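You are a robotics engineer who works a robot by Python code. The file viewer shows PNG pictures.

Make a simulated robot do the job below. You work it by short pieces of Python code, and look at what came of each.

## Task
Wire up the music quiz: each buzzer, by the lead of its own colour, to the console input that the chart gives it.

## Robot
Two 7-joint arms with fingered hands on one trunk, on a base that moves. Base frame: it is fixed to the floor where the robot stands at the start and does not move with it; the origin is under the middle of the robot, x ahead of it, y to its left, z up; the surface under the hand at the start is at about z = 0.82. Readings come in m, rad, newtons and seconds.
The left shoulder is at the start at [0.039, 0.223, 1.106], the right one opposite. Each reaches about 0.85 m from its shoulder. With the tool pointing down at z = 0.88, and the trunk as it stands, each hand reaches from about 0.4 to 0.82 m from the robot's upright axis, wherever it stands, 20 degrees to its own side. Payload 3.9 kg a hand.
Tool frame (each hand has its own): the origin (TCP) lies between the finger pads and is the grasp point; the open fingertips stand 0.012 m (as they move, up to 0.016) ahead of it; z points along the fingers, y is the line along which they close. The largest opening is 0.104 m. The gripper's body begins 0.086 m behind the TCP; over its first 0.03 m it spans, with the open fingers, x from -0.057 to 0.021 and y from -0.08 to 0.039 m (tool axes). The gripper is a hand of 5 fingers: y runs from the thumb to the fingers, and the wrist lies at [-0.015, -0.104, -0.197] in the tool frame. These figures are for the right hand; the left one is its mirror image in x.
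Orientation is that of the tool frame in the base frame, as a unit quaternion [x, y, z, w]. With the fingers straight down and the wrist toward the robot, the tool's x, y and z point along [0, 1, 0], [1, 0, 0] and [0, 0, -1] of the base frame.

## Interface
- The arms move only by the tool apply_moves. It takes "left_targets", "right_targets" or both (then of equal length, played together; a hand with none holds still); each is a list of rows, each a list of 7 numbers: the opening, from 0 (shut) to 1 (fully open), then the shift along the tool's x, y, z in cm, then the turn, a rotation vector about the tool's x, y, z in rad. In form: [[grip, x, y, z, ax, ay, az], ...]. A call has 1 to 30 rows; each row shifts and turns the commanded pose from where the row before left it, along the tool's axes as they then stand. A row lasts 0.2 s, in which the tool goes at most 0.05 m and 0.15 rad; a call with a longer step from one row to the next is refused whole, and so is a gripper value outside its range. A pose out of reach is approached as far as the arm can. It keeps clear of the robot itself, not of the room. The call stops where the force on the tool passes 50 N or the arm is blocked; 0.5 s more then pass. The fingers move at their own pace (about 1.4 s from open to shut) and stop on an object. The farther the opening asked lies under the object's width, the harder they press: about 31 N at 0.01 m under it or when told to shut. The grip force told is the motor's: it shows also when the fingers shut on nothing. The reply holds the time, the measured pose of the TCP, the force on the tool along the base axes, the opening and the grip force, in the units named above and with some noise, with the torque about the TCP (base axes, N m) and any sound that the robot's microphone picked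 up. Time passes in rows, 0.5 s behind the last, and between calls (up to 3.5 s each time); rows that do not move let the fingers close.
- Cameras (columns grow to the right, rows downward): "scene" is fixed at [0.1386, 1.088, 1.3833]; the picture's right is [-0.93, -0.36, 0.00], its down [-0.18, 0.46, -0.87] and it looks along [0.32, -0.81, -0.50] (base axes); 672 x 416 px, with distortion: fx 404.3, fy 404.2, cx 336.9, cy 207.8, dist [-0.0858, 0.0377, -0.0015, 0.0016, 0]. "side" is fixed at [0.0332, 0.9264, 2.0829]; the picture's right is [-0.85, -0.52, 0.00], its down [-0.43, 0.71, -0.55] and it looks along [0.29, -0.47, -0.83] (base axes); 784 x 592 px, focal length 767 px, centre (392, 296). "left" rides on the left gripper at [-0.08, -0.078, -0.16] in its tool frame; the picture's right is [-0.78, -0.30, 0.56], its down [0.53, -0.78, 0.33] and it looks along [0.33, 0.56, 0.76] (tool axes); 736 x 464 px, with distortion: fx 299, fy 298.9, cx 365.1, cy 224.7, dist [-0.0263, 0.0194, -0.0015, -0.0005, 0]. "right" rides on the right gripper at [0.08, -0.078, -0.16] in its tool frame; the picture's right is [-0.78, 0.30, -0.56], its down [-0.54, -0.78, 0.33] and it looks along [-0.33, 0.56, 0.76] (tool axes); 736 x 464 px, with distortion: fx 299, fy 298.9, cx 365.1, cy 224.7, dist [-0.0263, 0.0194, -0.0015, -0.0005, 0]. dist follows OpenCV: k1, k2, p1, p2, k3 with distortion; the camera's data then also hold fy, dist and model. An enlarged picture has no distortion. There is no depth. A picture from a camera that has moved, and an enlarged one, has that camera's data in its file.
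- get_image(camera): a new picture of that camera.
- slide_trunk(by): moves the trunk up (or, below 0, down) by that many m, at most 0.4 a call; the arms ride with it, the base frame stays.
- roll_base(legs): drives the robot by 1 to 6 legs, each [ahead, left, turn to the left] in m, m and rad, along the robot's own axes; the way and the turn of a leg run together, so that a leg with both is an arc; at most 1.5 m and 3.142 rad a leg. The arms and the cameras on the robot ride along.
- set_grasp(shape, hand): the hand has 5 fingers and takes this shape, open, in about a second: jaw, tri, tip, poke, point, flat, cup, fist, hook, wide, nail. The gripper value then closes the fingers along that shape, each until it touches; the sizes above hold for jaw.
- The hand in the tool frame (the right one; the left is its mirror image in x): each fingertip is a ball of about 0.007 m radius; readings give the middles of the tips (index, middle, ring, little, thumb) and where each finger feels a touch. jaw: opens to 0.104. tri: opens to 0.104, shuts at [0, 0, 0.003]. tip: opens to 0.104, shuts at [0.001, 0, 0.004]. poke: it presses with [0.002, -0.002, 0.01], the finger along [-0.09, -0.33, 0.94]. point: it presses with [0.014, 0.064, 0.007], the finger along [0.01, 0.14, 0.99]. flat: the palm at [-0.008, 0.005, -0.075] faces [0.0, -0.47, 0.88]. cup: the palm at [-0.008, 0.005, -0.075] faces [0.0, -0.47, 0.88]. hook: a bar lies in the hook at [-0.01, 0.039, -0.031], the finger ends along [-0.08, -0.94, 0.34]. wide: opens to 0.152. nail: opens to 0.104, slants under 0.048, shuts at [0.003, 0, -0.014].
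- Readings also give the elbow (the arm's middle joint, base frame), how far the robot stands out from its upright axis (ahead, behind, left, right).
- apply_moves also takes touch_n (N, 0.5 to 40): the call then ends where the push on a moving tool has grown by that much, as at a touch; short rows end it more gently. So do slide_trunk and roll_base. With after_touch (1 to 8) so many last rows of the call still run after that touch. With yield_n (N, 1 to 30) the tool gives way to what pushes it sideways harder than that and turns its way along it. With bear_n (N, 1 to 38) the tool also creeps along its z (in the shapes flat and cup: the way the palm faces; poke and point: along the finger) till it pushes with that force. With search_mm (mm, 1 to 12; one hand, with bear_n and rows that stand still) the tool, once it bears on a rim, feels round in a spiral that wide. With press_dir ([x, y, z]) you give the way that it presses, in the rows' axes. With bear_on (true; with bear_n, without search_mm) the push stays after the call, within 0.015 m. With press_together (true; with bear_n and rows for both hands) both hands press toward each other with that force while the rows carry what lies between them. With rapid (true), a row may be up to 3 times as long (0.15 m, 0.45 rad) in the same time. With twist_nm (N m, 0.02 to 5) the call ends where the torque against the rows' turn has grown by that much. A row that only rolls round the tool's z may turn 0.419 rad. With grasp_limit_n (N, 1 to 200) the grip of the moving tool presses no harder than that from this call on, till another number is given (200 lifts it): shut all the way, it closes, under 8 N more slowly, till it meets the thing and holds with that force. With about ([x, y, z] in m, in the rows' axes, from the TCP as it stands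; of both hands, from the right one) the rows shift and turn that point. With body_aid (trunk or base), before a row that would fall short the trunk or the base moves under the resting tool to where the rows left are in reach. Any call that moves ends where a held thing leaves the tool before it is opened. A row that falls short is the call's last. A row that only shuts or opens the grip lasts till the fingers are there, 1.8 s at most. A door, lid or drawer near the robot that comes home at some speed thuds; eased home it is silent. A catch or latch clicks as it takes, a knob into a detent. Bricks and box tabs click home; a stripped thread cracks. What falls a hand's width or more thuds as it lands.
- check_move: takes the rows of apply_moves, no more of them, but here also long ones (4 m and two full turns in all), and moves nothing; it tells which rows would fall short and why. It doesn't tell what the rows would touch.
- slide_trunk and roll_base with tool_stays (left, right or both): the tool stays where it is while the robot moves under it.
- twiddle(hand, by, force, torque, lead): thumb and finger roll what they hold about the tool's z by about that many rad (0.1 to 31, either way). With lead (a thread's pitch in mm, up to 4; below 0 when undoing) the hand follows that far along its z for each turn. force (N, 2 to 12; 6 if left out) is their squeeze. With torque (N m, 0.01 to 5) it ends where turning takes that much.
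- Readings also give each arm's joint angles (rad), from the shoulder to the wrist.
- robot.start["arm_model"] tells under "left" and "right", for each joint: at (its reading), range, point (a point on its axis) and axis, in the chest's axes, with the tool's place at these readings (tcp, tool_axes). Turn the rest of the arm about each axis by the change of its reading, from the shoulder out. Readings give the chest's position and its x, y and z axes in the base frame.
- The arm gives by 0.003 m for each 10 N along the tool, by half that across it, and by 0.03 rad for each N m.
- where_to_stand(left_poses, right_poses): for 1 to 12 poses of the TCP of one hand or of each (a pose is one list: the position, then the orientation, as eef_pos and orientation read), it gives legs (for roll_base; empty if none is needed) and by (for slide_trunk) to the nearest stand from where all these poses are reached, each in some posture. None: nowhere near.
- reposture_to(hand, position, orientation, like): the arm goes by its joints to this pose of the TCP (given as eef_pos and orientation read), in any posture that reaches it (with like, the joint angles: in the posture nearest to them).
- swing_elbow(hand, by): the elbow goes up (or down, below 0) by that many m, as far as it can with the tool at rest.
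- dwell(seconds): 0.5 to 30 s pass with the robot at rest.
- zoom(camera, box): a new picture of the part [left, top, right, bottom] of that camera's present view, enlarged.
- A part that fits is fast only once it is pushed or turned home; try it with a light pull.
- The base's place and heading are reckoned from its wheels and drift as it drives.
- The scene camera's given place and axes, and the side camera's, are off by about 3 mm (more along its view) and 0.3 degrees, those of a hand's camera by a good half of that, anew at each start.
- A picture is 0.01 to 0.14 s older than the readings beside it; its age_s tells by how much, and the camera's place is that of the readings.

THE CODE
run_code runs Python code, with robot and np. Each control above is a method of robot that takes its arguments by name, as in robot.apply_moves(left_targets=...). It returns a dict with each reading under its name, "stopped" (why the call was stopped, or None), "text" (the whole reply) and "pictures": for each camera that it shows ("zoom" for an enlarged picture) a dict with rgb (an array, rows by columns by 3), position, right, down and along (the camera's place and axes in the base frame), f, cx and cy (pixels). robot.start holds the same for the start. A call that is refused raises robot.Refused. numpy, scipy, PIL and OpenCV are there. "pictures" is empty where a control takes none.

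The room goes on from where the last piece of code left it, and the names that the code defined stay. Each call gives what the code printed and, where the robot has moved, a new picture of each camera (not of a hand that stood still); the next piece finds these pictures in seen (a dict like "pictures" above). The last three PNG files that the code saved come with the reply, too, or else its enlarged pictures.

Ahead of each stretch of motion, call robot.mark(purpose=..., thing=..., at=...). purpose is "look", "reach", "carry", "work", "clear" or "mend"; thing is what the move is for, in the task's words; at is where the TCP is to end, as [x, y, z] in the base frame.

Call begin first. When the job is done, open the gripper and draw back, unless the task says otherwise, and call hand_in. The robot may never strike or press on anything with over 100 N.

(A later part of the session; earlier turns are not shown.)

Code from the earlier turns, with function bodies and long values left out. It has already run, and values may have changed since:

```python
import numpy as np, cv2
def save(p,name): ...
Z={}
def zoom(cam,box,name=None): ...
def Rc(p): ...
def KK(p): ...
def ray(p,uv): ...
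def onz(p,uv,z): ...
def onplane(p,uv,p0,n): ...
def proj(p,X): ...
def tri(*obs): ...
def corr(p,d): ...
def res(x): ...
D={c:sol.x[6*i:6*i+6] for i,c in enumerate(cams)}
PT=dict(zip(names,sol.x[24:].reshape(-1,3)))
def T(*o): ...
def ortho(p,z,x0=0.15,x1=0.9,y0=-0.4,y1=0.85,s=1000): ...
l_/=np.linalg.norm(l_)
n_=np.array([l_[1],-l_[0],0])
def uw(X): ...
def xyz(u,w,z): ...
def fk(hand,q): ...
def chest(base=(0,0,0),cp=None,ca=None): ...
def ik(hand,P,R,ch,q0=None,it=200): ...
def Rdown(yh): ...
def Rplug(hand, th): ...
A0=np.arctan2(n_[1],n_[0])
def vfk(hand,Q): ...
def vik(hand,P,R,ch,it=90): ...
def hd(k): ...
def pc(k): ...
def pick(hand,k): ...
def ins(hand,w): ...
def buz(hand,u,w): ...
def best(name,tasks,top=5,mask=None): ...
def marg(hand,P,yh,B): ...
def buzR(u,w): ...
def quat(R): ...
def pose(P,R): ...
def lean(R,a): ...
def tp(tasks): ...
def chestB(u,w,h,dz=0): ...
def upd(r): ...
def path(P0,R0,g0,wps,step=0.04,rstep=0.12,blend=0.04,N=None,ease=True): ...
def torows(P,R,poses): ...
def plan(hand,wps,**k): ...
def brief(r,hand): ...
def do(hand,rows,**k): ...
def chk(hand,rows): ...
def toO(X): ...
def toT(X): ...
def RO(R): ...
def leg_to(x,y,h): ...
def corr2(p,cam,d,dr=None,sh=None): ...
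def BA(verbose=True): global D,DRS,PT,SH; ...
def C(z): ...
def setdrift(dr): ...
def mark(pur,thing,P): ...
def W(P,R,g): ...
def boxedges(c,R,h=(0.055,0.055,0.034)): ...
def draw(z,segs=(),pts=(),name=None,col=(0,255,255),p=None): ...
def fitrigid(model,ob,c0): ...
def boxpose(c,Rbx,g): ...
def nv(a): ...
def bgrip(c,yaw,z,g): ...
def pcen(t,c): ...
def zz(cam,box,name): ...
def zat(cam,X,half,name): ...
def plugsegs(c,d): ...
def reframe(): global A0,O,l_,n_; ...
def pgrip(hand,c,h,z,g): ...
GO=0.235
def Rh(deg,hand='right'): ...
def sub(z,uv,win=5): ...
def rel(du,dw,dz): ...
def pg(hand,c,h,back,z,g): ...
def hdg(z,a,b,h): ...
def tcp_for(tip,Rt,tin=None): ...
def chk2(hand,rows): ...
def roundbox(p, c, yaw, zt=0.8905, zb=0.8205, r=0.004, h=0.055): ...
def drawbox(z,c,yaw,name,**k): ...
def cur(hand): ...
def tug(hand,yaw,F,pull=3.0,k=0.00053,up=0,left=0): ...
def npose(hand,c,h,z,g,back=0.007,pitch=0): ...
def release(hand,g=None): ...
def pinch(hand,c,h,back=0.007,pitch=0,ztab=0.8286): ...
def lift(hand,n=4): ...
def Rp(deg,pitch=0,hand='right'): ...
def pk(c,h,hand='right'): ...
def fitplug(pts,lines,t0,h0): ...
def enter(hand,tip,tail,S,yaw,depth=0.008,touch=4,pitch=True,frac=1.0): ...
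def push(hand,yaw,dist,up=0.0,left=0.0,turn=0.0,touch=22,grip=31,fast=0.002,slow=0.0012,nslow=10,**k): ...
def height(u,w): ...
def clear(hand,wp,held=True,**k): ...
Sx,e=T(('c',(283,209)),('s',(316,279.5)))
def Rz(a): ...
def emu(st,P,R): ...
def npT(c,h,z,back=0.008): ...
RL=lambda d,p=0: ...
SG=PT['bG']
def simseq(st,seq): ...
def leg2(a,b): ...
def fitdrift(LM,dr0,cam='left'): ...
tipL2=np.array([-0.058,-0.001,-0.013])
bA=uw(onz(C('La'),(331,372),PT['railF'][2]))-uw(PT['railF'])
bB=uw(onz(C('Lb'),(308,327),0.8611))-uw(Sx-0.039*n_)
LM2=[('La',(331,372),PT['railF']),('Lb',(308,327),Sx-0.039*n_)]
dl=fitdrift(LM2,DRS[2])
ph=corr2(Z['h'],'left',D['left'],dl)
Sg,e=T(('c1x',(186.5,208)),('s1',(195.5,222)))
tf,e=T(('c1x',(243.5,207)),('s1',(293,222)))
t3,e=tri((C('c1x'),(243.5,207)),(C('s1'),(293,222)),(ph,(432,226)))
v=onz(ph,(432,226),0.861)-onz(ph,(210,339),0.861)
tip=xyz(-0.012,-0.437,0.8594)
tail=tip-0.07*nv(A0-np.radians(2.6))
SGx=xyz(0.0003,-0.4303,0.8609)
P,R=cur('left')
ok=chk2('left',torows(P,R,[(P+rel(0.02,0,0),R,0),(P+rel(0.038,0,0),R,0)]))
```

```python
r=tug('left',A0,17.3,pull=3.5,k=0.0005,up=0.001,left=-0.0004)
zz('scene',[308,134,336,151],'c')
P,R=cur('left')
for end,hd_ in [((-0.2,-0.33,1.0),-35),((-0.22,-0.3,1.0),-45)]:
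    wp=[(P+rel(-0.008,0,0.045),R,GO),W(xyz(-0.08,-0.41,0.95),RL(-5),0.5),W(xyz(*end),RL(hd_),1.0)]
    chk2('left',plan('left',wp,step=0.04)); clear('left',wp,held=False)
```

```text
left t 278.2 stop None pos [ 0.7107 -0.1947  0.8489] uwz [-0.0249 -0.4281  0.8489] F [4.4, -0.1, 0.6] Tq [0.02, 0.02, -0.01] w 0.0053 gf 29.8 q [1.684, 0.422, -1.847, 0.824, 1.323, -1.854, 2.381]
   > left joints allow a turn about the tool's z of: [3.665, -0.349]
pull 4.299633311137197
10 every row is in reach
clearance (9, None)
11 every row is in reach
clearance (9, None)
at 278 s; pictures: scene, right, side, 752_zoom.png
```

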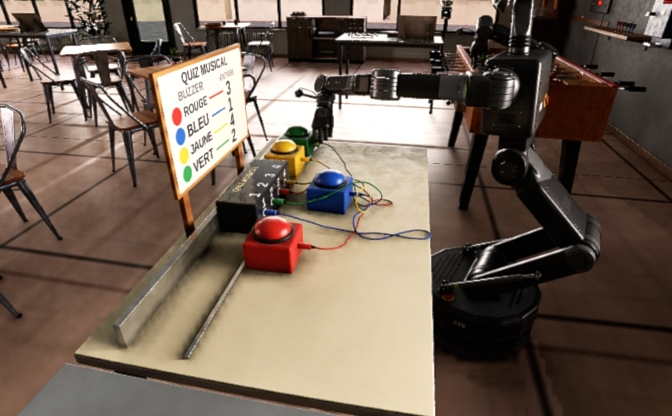

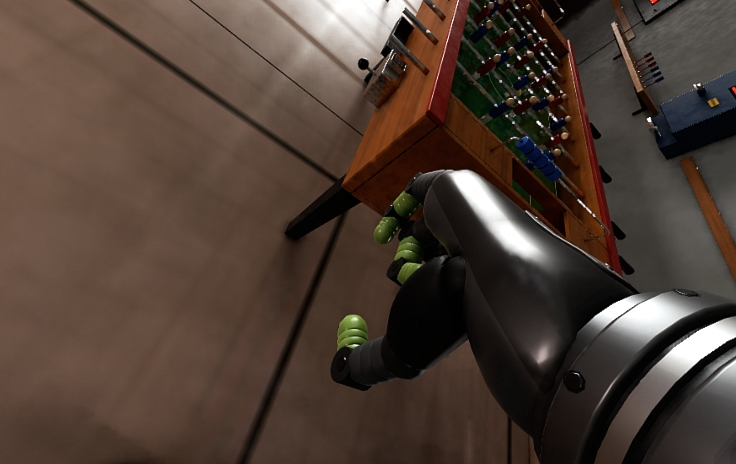

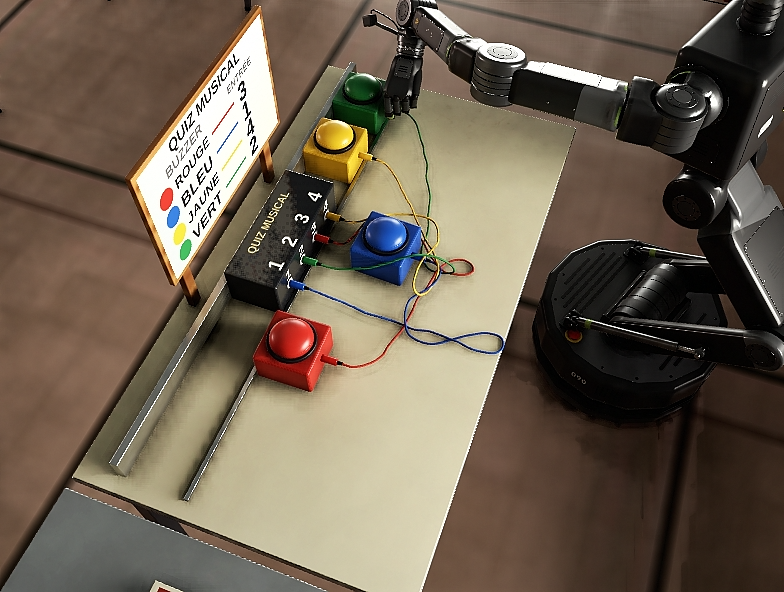

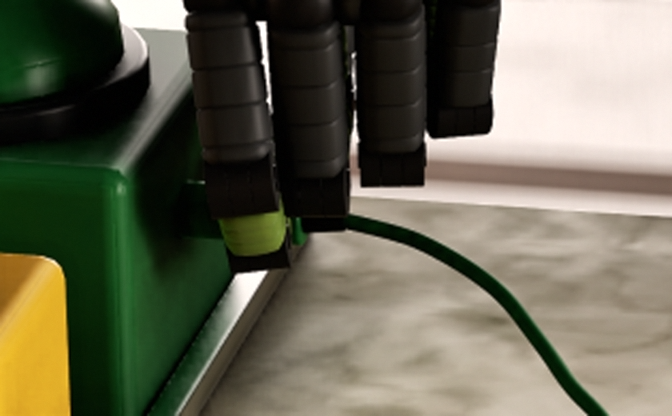

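```python
P,R,rr=release('left')
wp=[(P+rel(-0.008,0,0.045),R,GO),W(xyz(-0.08,-0.41,0.95),RL(-5),0.5),W(xyz(-0.21,-0.32,1.01),RL(-38),1.0)]
mark('clear','green lead',wp[-1][0])
r=do('left',rr+plan('left',wp,step=0.04),grasp_limit_n=200)
zz('scene',[200,115,440,275],'cF'); zat('side',xyz(-0.02,-0.35,0.86),60,'sF1'); zat('side',xyz(-0.11,0.05,0.86),105,'sF2')
```

```text
left t 282.4 stop None pos [ 0.5047 -0.119   1.0105] uwz [-0.2126 -0.3144  1.0105] F [-0.8, 0.7, 0.0] Tq [0.0, -0.01, 0.0] w 0.102 gf 0.1 q [2.442, 1.182, -2.073, 2.185, 1.375, -1.965, 2.103]
   > left joints allow a turn about the tool's z of: [4.712, -1.047]
at 282 s; pictures: scene, left, side, 764_zoom.png, 766_zoom.png, 768_zoom.png
```

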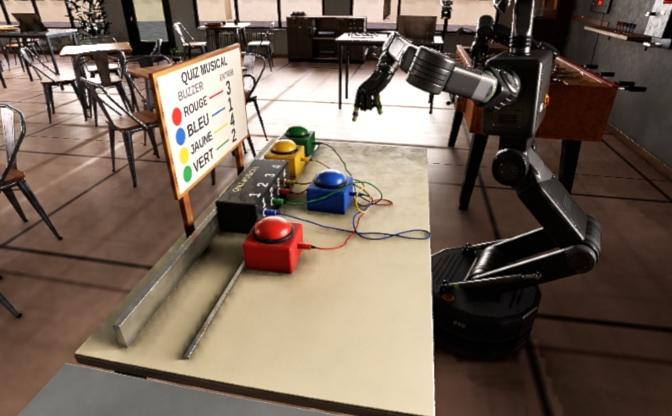

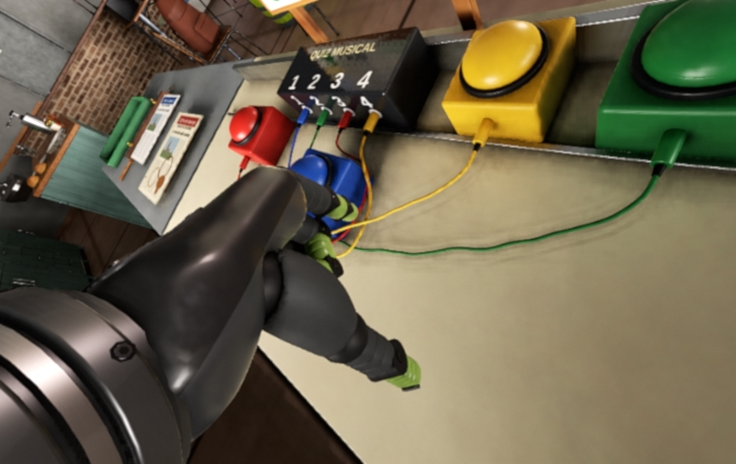

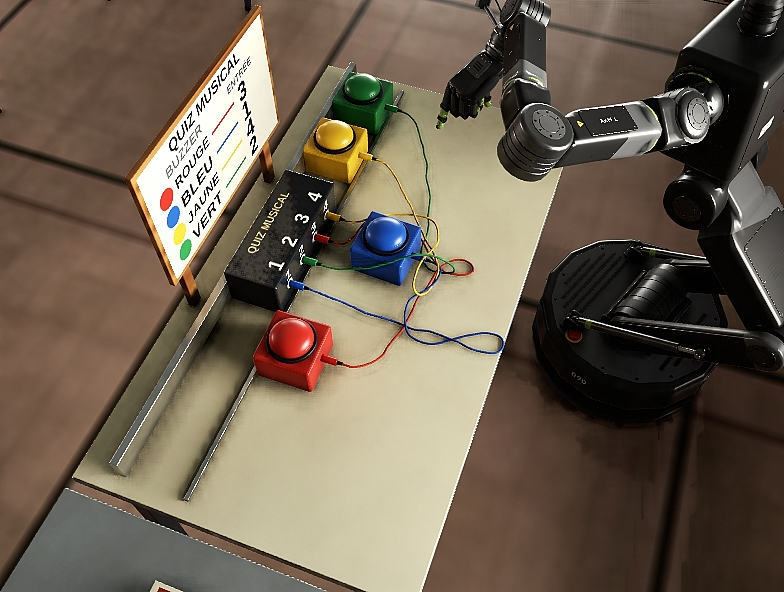

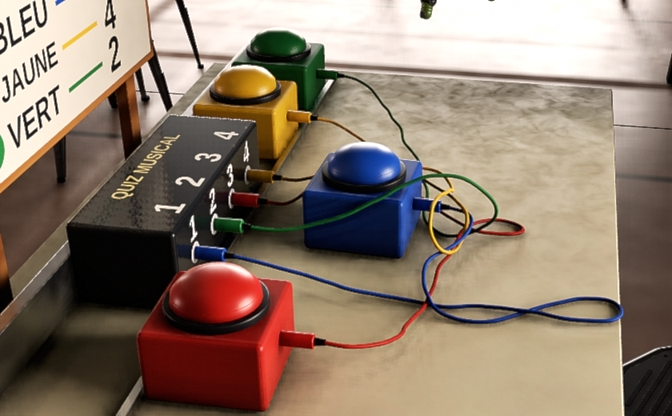

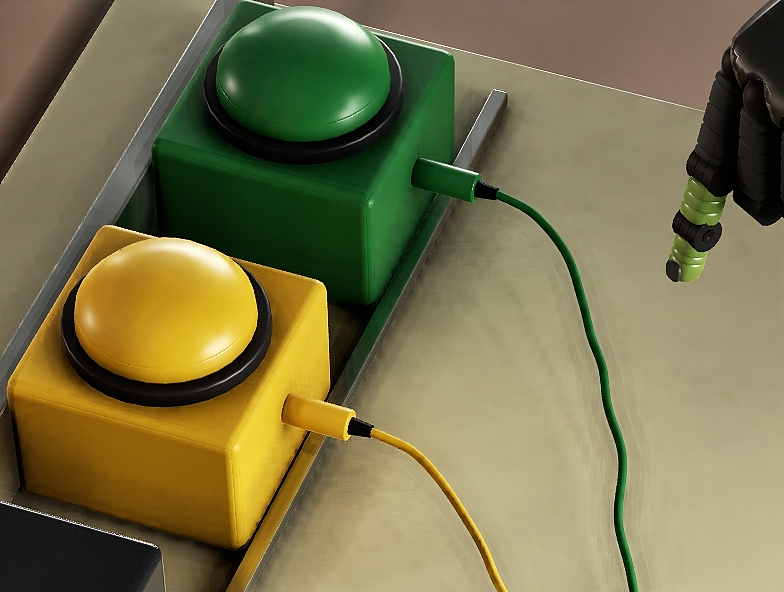

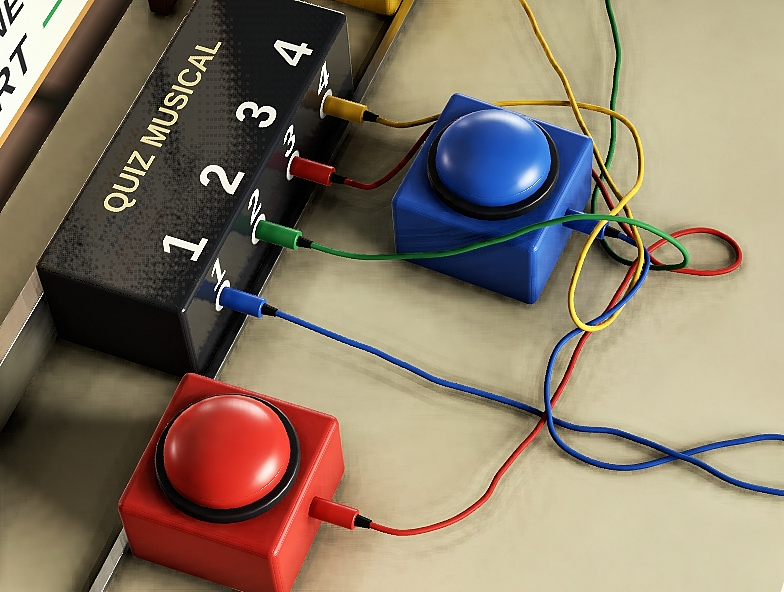

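```python
zz('scene',[140,35,260,200],'chart'); zat('side',xyz(-0.16,-0.06,0.85),50,'sb'); zat('side',xyz(-0.085,0.22,0.85),58,'sr')
for nm,X in [('green',SGx),('yellow',Sx)]:
    pass
print('green tail',uw(onplane(C('sF1'),(497,193),SGx,l_)),'yellow tail',uw(onplane(C('sF1'),(372,432),Sx,l_)))
for k,uv in zip('1234',[(277,312),(311,245),(345,180),(377,118)]): print(k,uw(onplane(C('sF2'),uv,PT['j'+k],l_)))
```

```text
green tail [-0.0388 -0.4303  0.8594] yellow tail [-0.0391 -0.2699  0.8604]
1 [-0.04    0.09    0.8618]
2 [-0.0392  0.0301  0.8613]
3 [-0.0395 -0.0299  0.8623]
4 [-0.0392 -0.0902  0.8619]
at 282 s; pictures: 770_zoom.png, 772_zoom.png, 774_zoom.png
```

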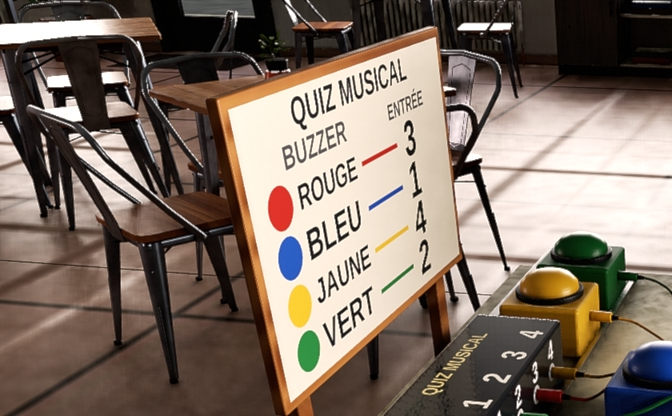

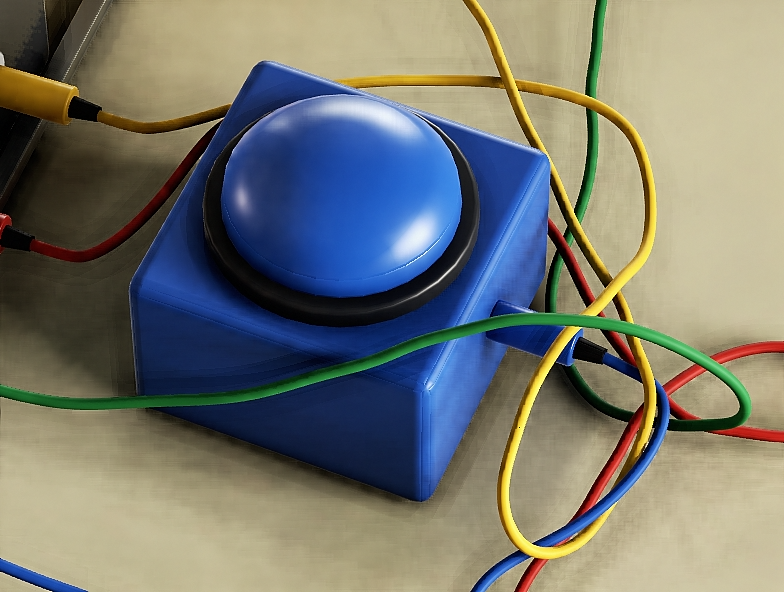

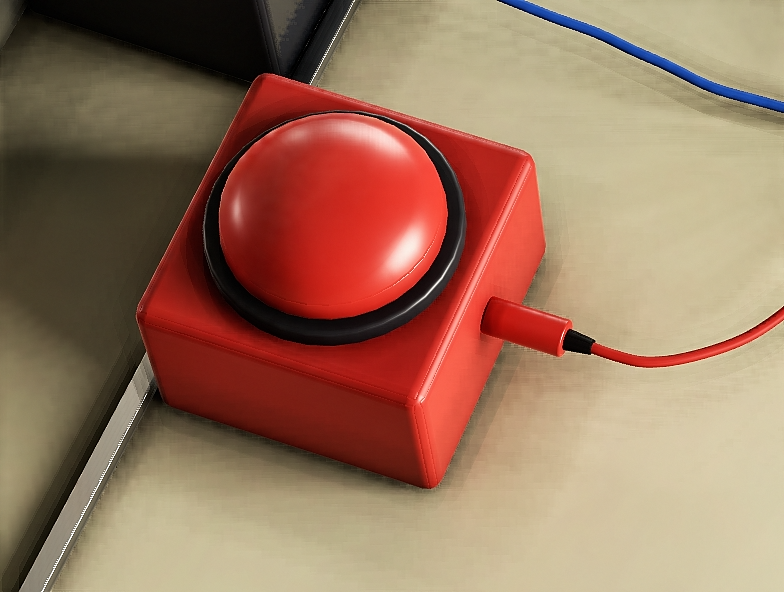

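```python
for nm,z,cs,st,pl in [('blue','sb',[(264,62),(547,153),(425,388),(132,286)],(-0.1038,-0.0596),[(489,321),(605,357)]),('red','sr',[(264,74),(531,155),(418,402),(139,313)],(-0.0937,0.192),[(490,317),(593,348)])]:
    Q=np.array([uw(onz(C(z),c,0.887)) for c in cs]); c=Q.mean(0); e=(Q[0]-Q[1]+Q[3]-Q[2])
    print(nm,c,'shift %.1f cm'%(100*np.linalg.norm(c[:2]-st)),'yaw %.1f'%np.degrees(np.arctan2(e[1],e[0])),'tail to centre',np.linalg.norm(uw(onz(C(z),pl[1],0.8611))[:2]-c[:2]))
```

```text
blue [-0.1418 -0.0578  0.887 ] shift 3.8 cm yaw -2.4 tail to centre 0.0954539690162008
red [-0.0674  0.2205  0.887 ] shift 3.9 cm yaw 1.2 tail to centre 0.095173413165517
at 282 s; pictures: none, as the robot has not moved
```

Request:
hand_in()

```text
Handed in.
```

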